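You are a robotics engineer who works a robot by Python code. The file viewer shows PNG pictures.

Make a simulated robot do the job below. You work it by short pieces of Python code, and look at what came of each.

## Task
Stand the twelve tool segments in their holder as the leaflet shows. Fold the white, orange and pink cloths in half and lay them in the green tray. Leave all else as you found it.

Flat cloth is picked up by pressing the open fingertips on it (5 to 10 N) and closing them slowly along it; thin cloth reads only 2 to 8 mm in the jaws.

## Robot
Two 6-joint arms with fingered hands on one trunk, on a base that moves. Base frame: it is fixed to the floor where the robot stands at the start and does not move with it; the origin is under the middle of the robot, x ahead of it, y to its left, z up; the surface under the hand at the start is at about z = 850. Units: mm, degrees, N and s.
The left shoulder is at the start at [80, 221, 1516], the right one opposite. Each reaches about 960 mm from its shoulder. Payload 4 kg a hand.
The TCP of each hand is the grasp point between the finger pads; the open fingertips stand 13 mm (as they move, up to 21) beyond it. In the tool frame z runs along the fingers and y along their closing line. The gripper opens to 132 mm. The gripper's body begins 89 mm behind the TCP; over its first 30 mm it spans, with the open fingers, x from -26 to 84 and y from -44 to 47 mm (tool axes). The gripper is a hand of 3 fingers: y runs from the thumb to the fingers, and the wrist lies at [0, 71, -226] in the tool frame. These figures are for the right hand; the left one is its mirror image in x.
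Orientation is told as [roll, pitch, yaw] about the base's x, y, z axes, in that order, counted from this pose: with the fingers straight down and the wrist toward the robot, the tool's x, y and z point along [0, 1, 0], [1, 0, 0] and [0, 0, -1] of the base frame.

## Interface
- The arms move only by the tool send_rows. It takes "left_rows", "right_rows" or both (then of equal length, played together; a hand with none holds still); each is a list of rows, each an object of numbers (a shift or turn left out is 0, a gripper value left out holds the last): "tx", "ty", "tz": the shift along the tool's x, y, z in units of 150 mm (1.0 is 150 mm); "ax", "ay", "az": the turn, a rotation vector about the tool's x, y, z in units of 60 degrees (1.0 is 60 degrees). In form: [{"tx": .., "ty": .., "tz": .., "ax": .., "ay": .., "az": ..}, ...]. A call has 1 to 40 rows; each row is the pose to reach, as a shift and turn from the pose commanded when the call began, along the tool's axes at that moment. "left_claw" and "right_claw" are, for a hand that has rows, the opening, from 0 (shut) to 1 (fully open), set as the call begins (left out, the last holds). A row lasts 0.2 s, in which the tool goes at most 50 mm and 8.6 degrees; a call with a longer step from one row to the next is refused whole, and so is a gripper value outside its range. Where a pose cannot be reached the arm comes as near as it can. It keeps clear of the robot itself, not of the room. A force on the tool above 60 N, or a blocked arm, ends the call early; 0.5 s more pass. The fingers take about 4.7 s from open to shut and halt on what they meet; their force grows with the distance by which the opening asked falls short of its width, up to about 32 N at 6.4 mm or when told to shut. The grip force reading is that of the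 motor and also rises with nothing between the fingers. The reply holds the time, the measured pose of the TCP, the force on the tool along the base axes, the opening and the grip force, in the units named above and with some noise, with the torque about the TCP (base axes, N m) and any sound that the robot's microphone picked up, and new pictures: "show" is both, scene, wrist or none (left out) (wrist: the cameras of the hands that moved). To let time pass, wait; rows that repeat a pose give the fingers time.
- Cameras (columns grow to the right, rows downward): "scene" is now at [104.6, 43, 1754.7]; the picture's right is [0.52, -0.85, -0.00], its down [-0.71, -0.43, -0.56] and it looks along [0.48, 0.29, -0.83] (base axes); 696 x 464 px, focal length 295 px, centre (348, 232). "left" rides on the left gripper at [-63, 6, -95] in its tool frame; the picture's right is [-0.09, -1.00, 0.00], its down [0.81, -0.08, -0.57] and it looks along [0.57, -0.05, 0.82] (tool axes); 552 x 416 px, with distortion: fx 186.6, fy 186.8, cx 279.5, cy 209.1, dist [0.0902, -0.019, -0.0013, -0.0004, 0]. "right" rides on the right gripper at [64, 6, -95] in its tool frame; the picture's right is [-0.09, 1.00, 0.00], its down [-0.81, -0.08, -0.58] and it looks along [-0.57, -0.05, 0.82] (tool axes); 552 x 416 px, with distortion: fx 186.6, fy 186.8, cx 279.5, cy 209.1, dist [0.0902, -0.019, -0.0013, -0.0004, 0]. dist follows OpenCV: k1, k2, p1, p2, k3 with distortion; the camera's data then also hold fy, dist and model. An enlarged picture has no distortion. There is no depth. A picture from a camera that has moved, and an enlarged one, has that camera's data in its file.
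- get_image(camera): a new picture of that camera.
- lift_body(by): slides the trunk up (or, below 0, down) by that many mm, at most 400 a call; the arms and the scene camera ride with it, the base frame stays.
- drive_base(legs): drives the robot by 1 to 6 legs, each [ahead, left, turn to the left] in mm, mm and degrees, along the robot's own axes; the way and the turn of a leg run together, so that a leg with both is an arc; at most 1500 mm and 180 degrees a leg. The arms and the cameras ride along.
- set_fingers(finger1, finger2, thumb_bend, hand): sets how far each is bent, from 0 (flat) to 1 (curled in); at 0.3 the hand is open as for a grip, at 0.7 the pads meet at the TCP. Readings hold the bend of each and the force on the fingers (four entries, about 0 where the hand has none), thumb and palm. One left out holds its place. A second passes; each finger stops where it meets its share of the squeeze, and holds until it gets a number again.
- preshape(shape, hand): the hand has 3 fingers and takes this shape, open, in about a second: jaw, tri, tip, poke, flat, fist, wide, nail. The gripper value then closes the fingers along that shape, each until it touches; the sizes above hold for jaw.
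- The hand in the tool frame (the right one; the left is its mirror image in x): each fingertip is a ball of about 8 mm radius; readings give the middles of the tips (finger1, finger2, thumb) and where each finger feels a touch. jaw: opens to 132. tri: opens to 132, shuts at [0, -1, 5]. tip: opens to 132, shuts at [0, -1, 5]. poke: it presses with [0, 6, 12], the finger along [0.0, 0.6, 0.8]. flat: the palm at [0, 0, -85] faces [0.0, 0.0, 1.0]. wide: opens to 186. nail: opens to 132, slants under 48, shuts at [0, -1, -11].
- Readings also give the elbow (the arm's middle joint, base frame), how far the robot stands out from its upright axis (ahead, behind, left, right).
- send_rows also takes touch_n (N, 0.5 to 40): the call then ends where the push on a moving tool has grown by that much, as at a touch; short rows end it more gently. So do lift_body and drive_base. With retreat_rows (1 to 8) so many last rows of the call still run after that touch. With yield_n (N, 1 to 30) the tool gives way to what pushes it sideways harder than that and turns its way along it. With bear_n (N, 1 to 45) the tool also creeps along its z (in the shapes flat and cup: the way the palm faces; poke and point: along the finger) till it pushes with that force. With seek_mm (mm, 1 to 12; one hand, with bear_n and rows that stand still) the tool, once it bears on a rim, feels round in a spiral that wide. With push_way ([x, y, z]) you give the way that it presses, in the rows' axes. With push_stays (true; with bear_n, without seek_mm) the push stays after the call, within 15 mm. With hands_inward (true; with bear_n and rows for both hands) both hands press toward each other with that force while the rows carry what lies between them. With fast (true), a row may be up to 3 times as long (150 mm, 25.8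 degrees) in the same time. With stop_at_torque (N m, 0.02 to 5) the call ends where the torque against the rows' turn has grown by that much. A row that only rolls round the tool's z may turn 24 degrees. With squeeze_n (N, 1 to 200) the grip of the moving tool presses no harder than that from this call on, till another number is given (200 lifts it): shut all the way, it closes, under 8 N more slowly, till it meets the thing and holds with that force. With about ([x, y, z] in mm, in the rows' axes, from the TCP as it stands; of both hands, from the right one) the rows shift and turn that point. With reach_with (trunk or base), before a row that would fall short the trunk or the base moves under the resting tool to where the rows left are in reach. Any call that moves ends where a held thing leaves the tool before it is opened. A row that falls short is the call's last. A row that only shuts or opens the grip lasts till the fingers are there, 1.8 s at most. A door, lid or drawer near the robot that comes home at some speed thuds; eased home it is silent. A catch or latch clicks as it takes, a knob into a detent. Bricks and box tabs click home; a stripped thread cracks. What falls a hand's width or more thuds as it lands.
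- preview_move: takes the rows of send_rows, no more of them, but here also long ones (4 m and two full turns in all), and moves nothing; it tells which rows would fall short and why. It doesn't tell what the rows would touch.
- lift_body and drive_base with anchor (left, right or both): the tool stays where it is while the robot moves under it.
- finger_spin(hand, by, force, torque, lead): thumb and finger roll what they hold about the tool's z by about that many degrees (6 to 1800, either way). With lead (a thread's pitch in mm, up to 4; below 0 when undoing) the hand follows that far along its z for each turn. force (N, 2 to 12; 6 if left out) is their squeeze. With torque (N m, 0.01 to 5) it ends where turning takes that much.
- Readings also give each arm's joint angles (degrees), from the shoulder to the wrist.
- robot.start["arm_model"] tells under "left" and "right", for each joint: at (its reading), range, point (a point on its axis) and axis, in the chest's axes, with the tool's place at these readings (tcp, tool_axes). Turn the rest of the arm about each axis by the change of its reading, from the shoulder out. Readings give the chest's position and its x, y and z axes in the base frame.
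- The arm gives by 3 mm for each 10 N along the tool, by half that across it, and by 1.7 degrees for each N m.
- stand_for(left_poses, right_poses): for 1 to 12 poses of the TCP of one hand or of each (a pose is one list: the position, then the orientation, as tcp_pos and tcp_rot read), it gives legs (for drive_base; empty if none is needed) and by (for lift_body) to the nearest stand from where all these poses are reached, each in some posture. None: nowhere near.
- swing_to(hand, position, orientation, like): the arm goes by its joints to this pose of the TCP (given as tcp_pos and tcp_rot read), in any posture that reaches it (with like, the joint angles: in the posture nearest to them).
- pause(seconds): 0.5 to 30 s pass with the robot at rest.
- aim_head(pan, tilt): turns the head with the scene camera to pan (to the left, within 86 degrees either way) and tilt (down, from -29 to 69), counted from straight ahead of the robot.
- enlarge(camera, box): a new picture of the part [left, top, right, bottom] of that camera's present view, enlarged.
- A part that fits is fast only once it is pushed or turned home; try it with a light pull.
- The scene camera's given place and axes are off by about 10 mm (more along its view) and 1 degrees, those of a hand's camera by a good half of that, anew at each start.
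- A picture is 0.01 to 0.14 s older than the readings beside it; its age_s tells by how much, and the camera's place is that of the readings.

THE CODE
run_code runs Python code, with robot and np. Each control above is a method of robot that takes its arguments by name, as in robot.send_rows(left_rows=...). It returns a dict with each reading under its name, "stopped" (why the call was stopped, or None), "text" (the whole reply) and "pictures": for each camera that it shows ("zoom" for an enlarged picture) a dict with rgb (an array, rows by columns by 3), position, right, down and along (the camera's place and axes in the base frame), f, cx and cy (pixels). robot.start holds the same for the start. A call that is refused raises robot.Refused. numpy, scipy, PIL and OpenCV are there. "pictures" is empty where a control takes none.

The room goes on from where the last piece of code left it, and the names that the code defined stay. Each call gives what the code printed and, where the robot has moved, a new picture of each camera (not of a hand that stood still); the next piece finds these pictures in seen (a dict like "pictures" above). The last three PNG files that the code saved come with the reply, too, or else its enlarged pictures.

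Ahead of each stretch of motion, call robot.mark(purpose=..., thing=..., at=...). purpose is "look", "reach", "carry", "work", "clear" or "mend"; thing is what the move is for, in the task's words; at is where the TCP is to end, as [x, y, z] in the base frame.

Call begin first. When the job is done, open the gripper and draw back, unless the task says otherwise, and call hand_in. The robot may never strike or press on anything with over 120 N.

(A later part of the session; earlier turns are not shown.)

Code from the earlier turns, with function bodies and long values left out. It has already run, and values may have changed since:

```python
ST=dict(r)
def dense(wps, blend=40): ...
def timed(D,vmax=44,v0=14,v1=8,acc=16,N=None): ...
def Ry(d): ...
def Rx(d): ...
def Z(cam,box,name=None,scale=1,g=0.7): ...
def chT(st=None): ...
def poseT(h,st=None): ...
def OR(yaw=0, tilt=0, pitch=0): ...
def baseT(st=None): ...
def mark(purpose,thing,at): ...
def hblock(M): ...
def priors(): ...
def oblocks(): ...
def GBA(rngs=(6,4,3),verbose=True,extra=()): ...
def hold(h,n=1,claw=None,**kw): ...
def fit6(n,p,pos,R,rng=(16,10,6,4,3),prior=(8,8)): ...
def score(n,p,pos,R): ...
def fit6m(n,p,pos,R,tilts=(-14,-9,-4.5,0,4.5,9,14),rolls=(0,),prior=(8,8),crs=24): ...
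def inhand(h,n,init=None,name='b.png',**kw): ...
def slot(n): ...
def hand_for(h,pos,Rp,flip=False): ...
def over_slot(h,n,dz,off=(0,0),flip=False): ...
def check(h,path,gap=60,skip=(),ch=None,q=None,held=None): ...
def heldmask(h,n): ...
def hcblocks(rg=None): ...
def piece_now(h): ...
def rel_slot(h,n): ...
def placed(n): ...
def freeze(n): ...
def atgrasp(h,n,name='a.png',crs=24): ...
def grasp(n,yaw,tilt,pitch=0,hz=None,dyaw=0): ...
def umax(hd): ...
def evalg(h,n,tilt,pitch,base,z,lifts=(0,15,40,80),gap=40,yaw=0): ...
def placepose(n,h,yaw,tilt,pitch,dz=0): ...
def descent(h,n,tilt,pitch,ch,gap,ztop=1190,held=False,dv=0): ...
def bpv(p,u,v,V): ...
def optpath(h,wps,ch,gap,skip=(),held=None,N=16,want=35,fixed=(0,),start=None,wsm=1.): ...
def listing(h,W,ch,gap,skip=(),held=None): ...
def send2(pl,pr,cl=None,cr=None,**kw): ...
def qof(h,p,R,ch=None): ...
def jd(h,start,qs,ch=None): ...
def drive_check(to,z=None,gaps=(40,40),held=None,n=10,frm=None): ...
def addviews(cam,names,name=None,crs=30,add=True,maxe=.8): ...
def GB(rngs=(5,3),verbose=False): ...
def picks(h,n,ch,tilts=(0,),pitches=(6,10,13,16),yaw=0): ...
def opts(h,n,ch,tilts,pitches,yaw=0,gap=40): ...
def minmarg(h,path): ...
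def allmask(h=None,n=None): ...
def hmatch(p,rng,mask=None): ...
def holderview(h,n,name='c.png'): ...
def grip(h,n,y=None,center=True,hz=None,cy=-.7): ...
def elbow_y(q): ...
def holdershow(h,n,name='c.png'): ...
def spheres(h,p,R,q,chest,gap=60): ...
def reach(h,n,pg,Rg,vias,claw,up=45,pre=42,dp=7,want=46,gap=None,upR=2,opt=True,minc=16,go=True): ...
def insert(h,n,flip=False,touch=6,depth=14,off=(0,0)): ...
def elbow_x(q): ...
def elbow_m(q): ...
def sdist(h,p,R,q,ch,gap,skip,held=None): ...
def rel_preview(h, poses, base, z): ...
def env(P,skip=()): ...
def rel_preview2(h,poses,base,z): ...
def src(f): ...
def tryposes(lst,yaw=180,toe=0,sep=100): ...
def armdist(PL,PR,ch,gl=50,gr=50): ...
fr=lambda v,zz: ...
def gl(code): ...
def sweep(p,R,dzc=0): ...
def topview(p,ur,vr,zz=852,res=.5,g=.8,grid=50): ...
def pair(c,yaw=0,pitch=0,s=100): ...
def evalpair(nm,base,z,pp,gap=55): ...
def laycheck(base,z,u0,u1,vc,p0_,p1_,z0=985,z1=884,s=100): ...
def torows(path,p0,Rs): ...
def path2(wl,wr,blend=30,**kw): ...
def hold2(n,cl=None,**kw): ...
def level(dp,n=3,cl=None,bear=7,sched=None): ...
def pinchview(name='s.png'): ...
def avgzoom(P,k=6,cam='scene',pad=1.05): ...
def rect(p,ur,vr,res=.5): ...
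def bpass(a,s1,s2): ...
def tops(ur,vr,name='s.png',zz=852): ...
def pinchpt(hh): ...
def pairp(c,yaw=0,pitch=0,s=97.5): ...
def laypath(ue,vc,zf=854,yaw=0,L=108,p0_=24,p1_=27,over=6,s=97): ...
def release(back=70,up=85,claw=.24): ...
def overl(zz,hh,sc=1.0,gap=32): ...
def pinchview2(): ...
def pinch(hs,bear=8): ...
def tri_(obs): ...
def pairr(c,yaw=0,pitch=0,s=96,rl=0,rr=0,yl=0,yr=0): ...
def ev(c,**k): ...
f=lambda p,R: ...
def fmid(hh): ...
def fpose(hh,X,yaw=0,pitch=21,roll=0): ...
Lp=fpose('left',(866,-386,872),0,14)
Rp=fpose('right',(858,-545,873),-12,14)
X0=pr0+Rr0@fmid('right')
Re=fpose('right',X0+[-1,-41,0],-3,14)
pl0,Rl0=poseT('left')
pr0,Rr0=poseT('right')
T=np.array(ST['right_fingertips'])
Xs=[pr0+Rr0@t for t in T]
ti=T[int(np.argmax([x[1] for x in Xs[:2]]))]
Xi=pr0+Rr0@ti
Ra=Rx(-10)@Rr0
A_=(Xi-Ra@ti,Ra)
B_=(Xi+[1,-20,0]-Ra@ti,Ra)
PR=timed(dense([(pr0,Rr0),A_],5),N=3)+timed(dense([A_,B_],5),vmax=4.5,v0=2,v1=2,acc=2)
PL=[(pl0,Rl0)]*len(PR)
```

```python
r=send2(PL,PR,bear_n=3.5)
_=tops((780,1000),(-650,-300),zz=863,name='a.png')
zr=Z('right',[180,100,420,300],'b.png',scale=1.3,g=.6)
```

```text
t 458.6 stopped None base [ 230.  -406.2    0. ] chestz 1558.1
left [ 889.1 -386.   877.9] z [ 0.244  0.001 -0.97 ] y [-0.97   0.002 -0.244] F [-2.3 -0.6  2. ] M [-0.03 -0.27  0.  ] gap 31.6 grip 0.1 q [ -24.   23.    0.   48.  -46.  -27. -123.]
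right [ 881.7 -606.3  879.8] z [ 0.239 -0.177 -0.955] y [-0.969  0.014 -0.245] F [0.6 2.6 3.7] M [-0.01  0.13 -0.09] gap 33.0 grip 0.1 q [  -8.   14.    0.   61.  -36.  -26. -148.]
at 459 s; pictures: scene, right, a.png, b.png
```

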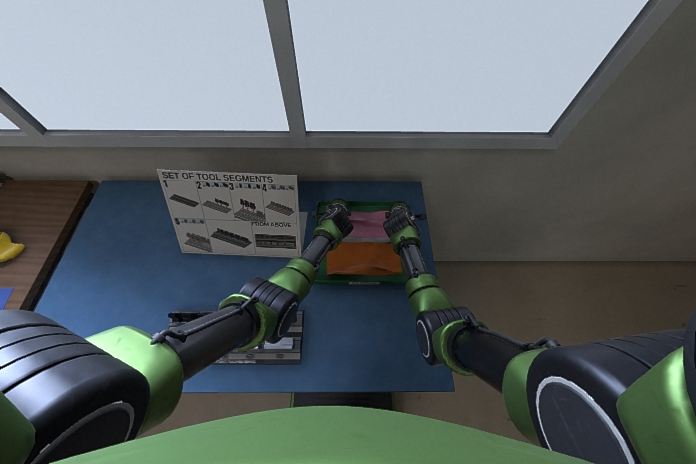

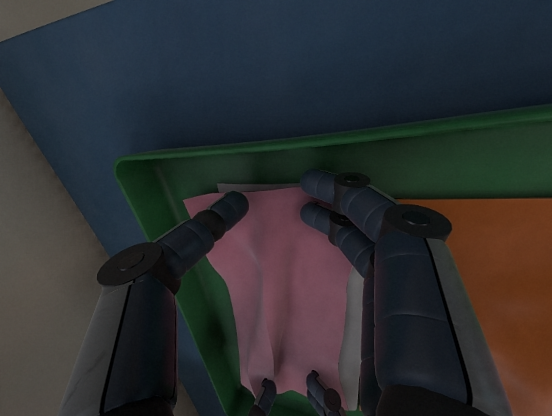

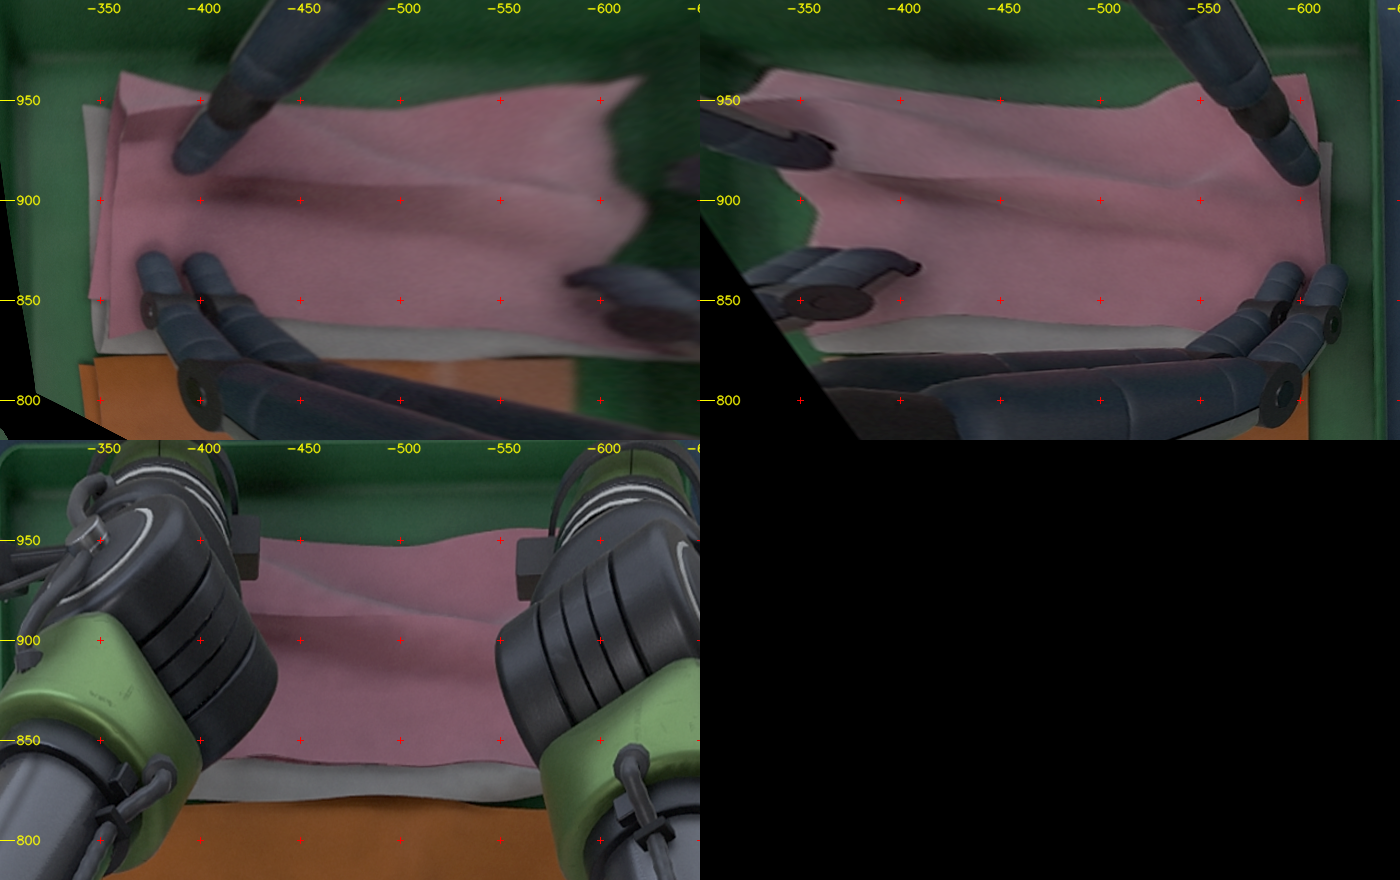

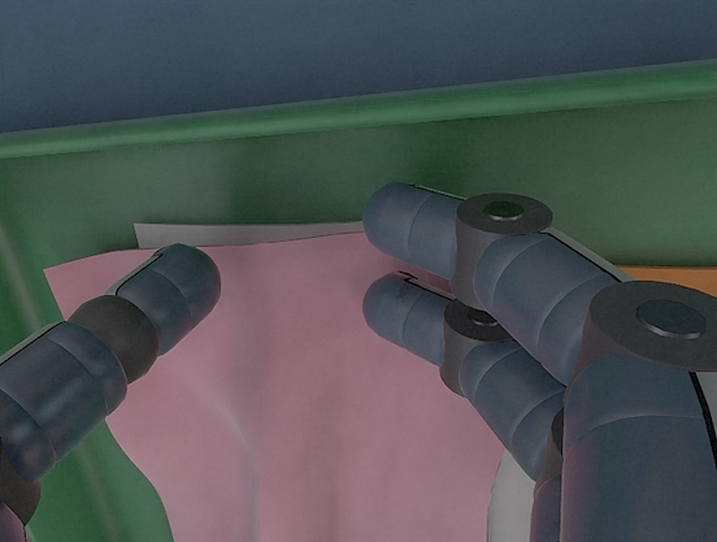

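```python
pl0,Rl0=poseT('left'); pr0,Rr0=poseT('right')
Rq=Ry(-22)@OR(180)
PL,PR=path2([(pl0+[-3,0,25],Rl0),(np.array([790,-380,985.]),Rq)],[(pr0+[-3,2,25],Rr0),(np.array([790,-590,985.]),Rx(-6)@Rq)],blend=20,vmax=24,v0=5,v1=10,acc=4)
check('left',PL,33); check('right',PR,33)
mark('clear','pink cloth',PR[-1][0])
r=send2(PL,PR)
_=tops((660,1000),(-650,-300),zz=861,name='a.png')
zr=Z('right',[110,90,330,255],'b.png',scale=1.3,g=.6)
zl=Z('left',[220,85,440,250],'c.png',scale=1.3,g=.6)
```

```text
left n 10 dmax 681 margin 38.5 qend [ -31.   -1.    0.   95.  -41.  -43. -132.] min [ -31.   -1.    0.   51.  -44.  -43. -133.] max [ -24.   22.    0.   95.  -38.  -28. -125.] maxstep 7.0
  clear [(10, 'tray', 'tip', 0), (14, 'table', 'tip', 0), (33, 'leaf', 'cam', 2), (104, 'stand', 'tip', 0), (171, 'frame', 'finger', 1), (189, 'p80', 'fore', 5), (197, 'd80', 'fore', 7)]
right n 10 dmax 651 margin 9.5 qend [ -10.   -8.    0.  102.  -21.  -34. -162.] min [ -10.   -8.    0.   63.  -35.  -34. -162.] max [  -8.   13.    0.  102.  -21.  -27. -149.] maxstep 6.0
  clear [(10, 'tray', 'tip', 0), (14, 'table', 'tip', 0), (179, 'frame', 'finger', 1), (185, 'wall', 'finger', 0), (268, 'leaf', 'block', 2)]
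t 461.3 stopped None base [ 230.  -406.2    0. ] chestz 1558.0
left [ 790.3 -380.   984. ] z [ 0.37   0.001 -0.929] y [-0.929  0.002 -0.37 ] F [-1.5  1.6  0.2] M [-0.16 -0.13 -0.16] gap 32.0 grip 0.0 q [ -31.   -0.    0.   94.  -41.  -43. -133.]
right [ 789.4 -589.8  983.6] z [ 0.375 -0.101 -0.921] y [-0.927 -0.042 -0.373] F [ 0.2 -0.4 -0.1] M [0.07 0.02 0.02] gap 33.3 grip 0.0 q [ -10.   -8.    0.  102.  -22.  -34. -162.]
at 461 s; pictures: scene, right, left, a.png, b.png, c.png
```

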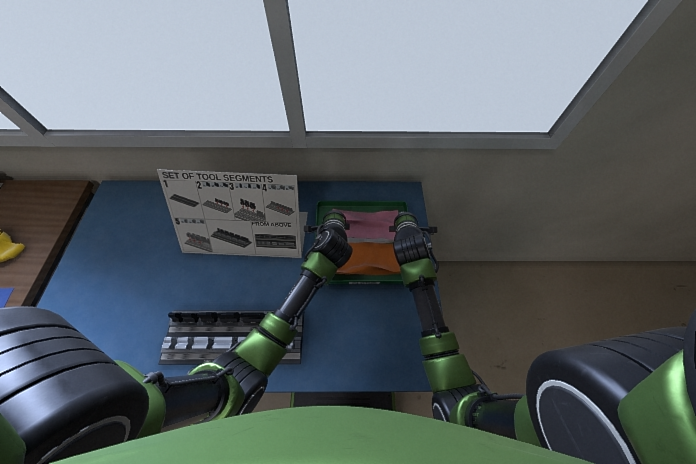

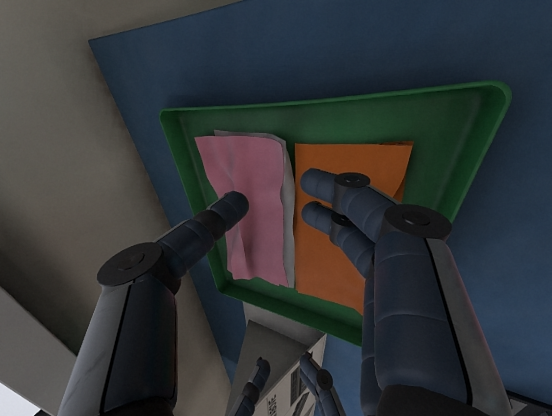

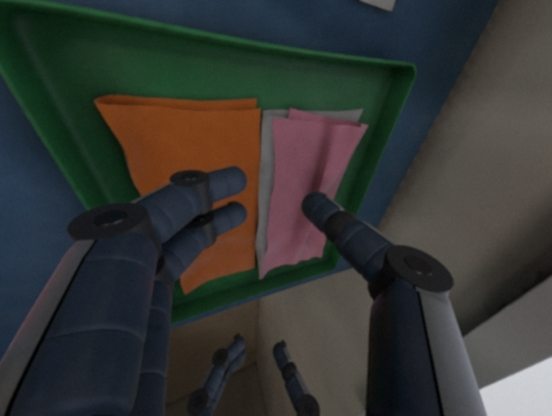

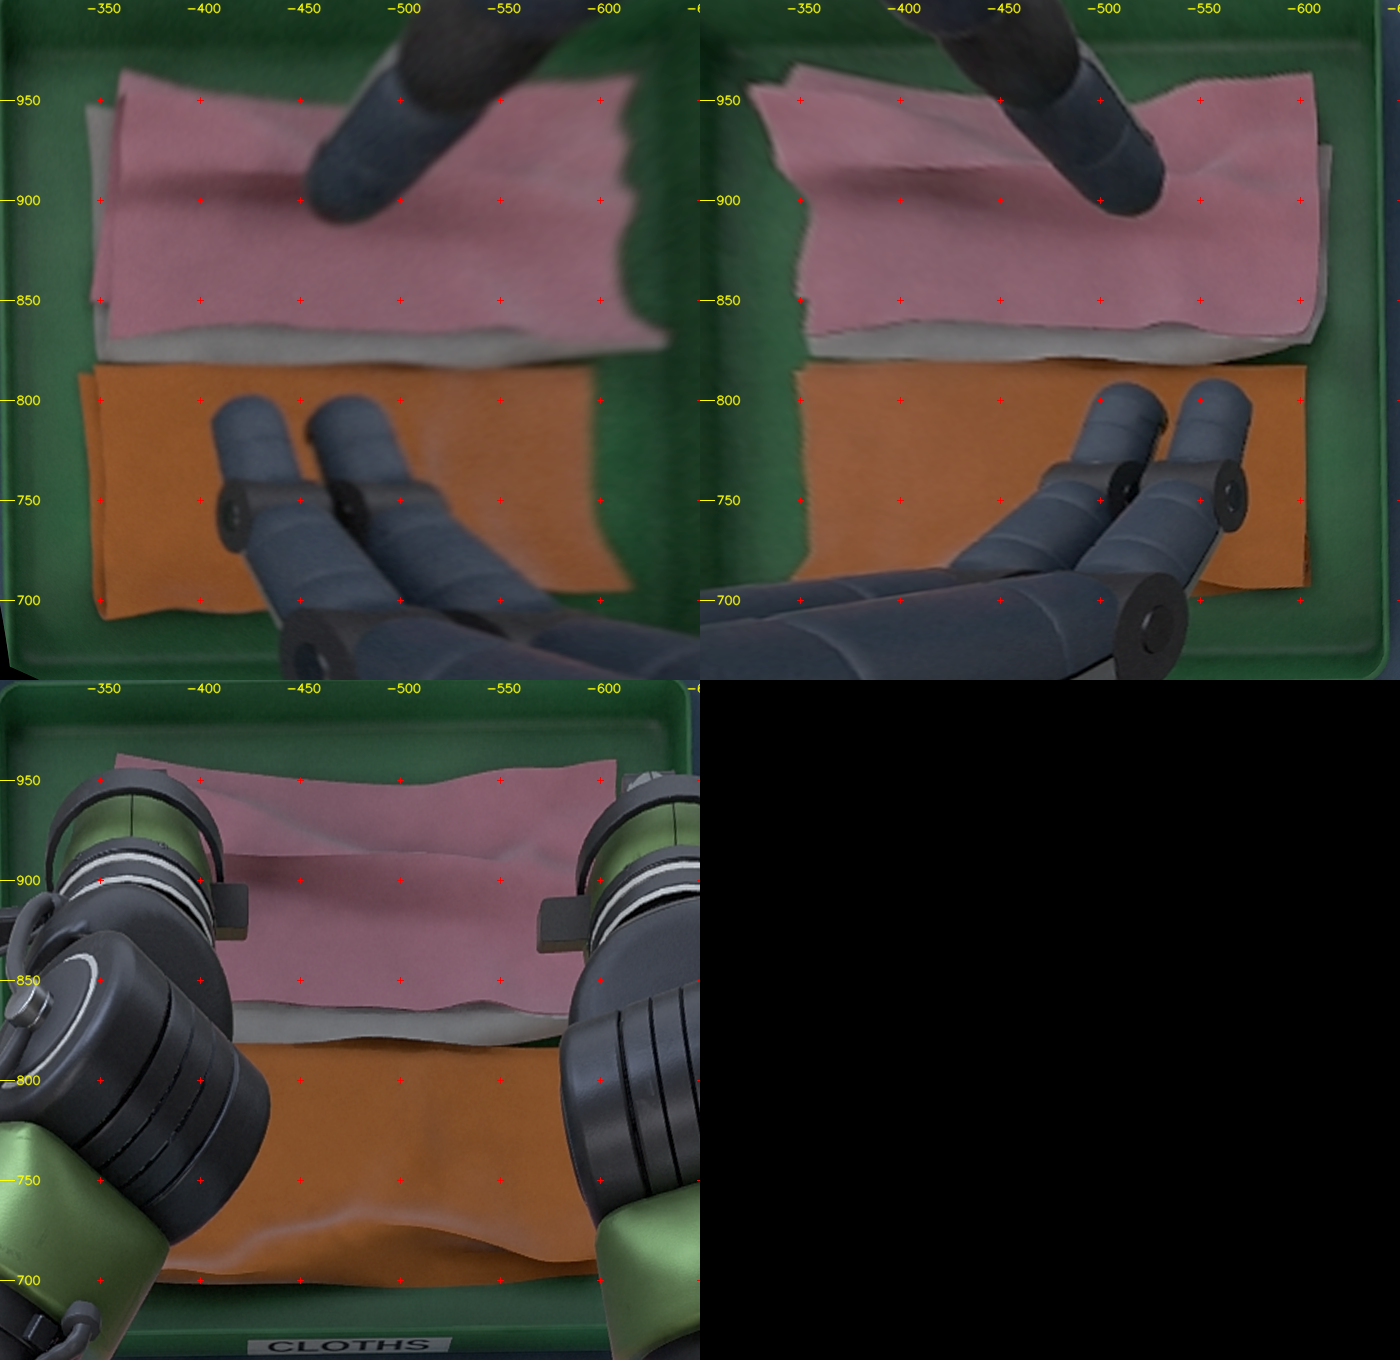

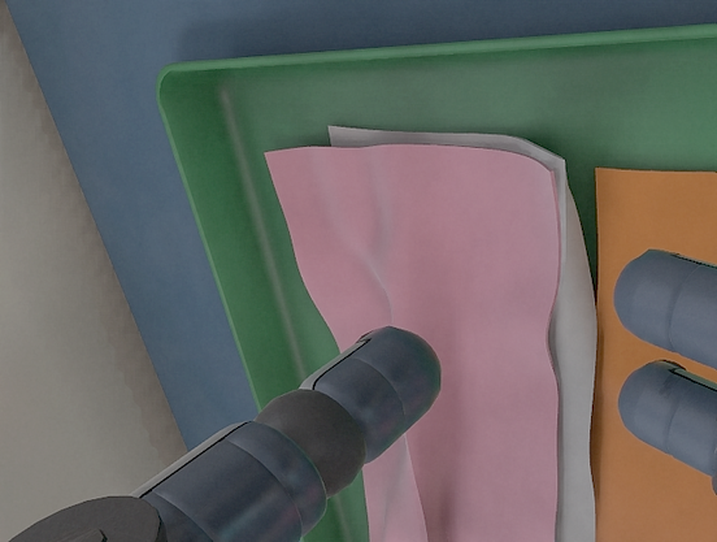

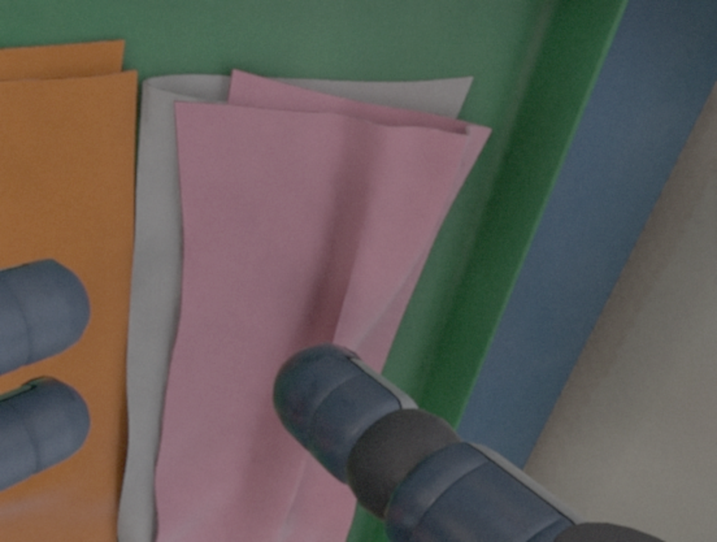

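```python
PL,PR=path2([(np.array([610,-360,1075.]),Rq)],[(np.array([610,-600,1075.]),Rx(-6)@Rq)],vmax=20,v0=8,v1=3,acc=3)
print(len(PL)); check('left',PL,132); check('right',PR,132); print(armdist(PL,PR,chT(),132,132)[-1:])
mark('clear','cloths in the green tray',PR[-1][0])
r=send2(PL,PR,cl=1,cr=1)
zs=Z('scene',[300,190,430,295],'a.png',scale=1.5,g=.65)
zh=Z('scene',[150,290,320,385],'b.png',scale=1.5,g=.65)
zf=Z('scene',[150,160,320,265],'c.png',scale=1.5,g=.65)
```

```text
14
left n 14 dmax 535 margin 17.3 qend [ -50.  -23.    0.  130.  -48.  -65. -126.] min [ -50.  -23.    0.   96.  -48.  -65. -133.] max [ -31.   -2.    0.  130.  -40.  -44. -126.] maxstep 4.0
  clear [(78, 'tray', 'tip', 0), (97, 'table', 'tip', 0), (106, 'leaf', 'finger', 0), (132, 'p80', 'tip', 8), (147, 'stand', 'tip', 0), (152, 'holder', 'tip', 5), (168, 'd80', 'tip', 11)]
right n 14 dmax 503 margin 9.6 qend [ -19.  -36.    0.  137.  -29.  -44. -155.] min [ -19.  -36.    0.  104.  -29.  -44. -162.] max [ -10.   -9.    0.  137.  -22.  -35. -155.] maxstep 4.0
  clear [(72, 'tray', 'tip', 0), (95, 'table', 'tip', 0), (232, 'frame', 'tip', 0), (261, 'wall', 'tip', 0), (299, 'leaf', 'block', 0), (325, 'holder', 'tip', 5), (335, 'p80', 'tip', 6)]
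[(125, 'wrist', 'wrist')]
t 465.2 stopped None base [ 230.  -406.2    0. ] chestz 1558.0
left [ 609.2 -360.4 1074. ] z [ 0.381  0.004 -0.925] y [-0.925 -0.005 -0.381] F [-1.1  1.4  0.6] M [-0.13 -0.04 -0.12] gap 131.2 grip 0.1 q [ -50.  -23.    0.  129.  -49.  -66. -125.]
right [ 609.8 -600.1 1073.9] z [ 0.375 -0.101 -0.921] y [-0.927 -0.042 -0.373] F [0.2 0.2 0.8] M [ 0.    0.12 -0.03] gap 131.2 grip 0.1 q [ -19.  -36.    0.  136.  -29.  -44. -155.]
at 465 s; pictures: scene, right, left, a.png, b.png, c.png
```

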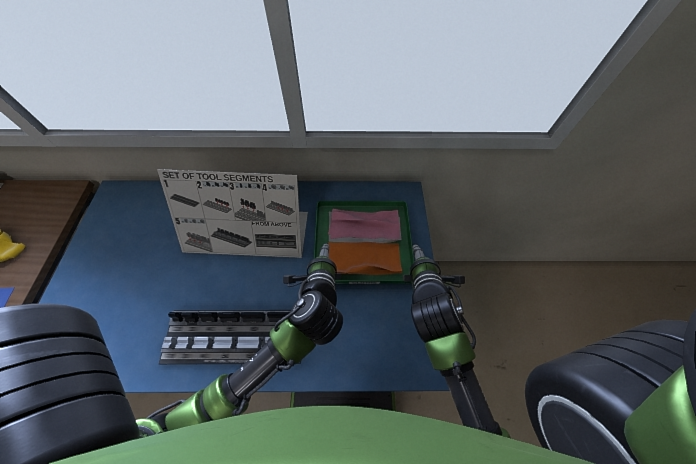

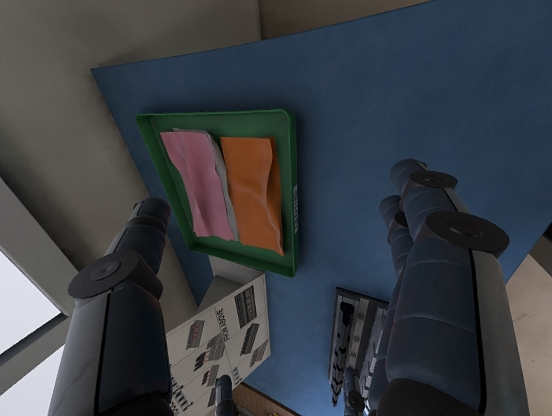

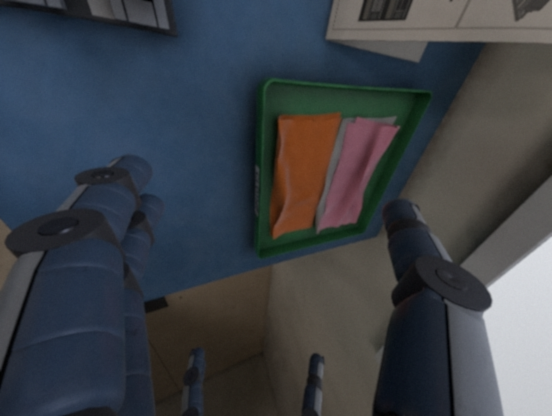

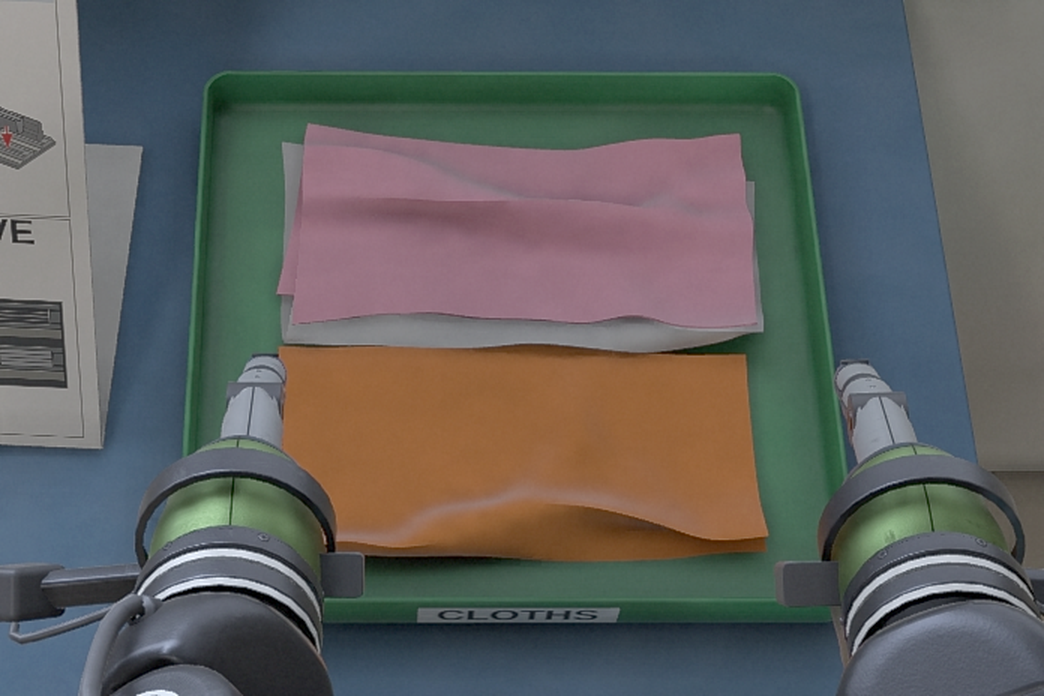

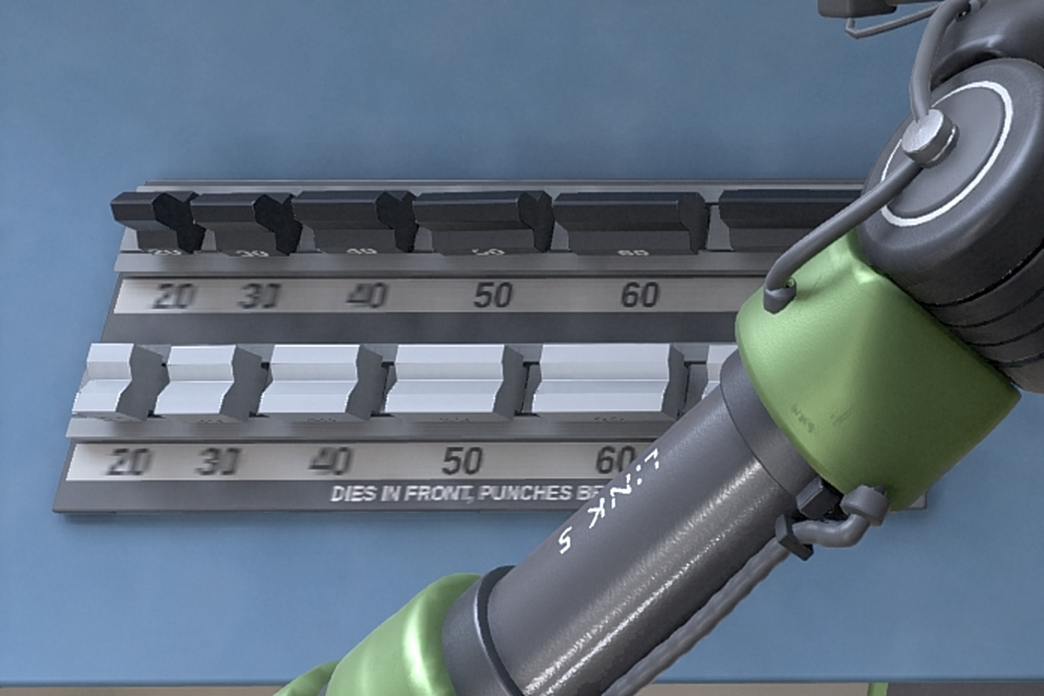

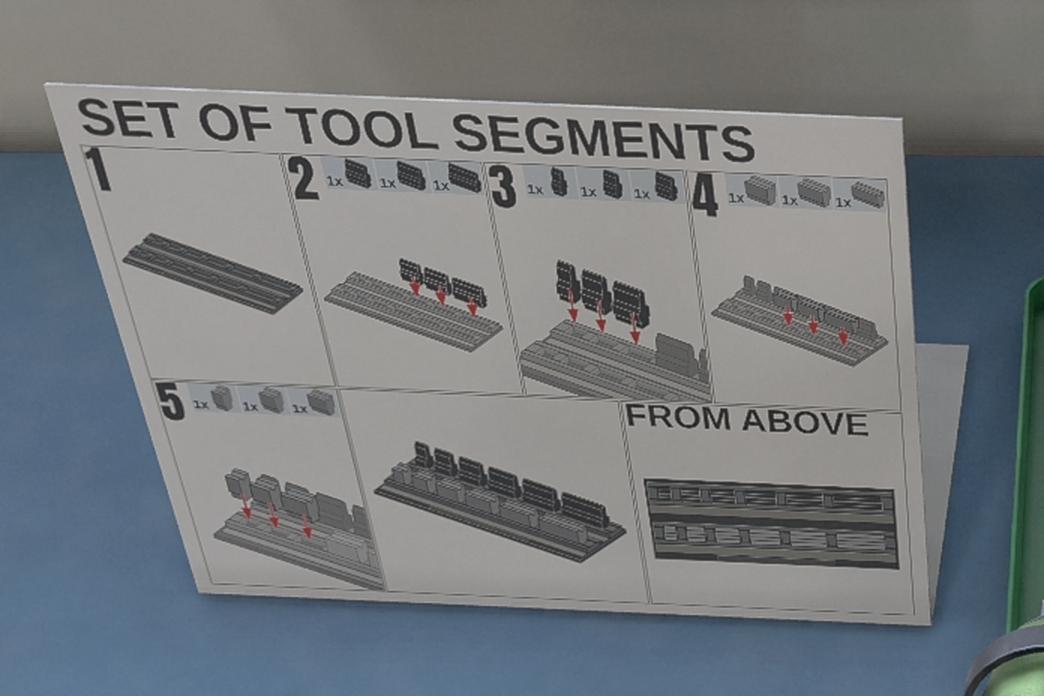

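```python
a=Z('right',[315,275,410,370],'a.png',scale=1.3,g=.55)
b=Z('left',[20,0,200,70],'b.png',scale=1.3,g=.55)
c=Z('right',[130,100,310,280],'c.png',scale=1.5,g=.6)
```

```text
at 465 s; pictures: a.png, b.png, c.png
```

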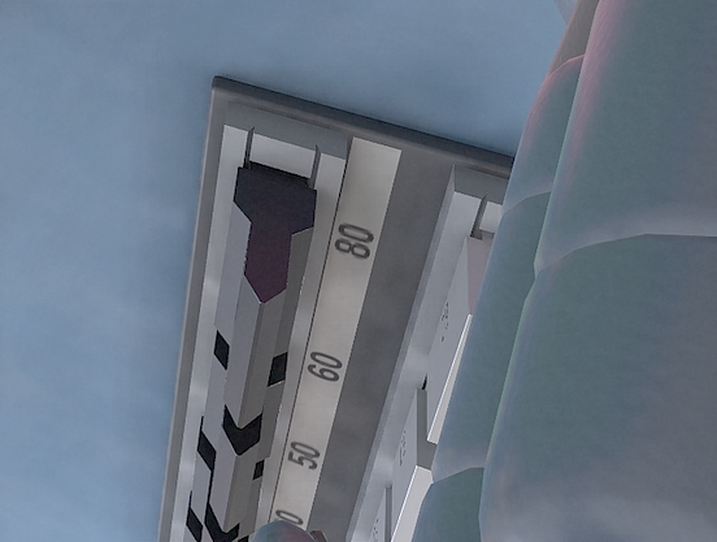

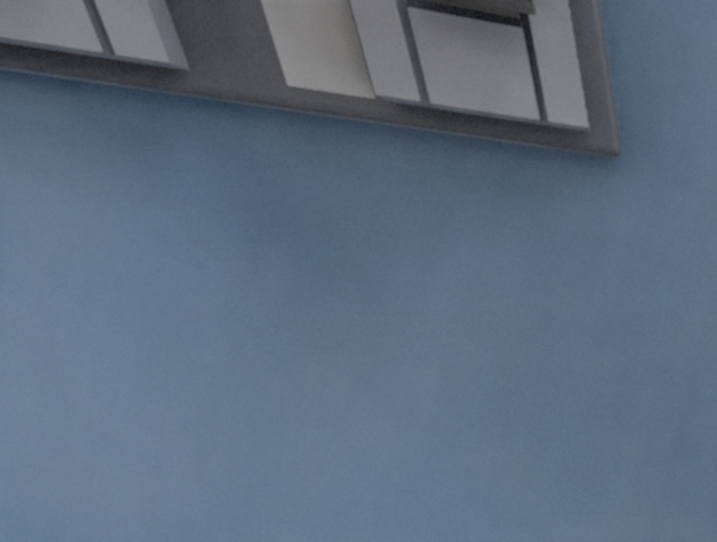

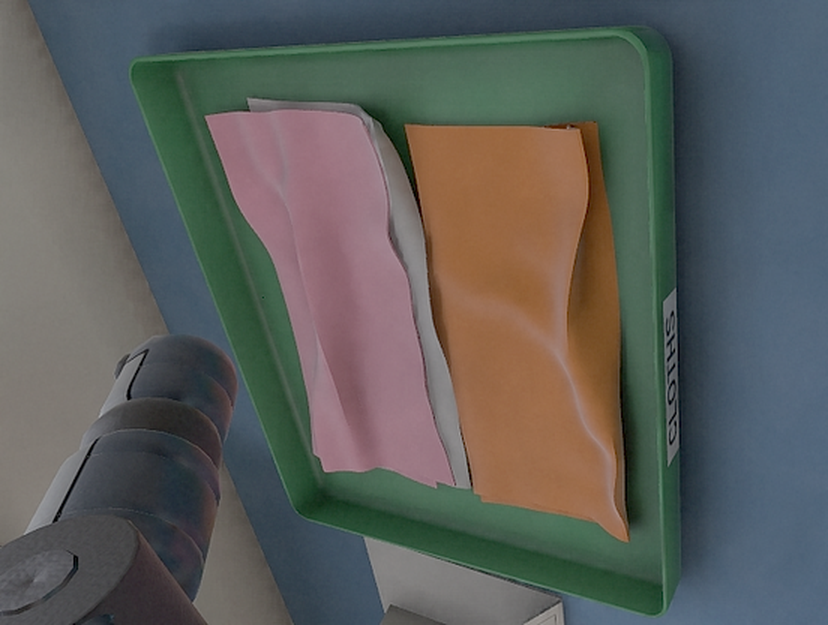

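Request:
hand_in()

```text
Handed in.
```

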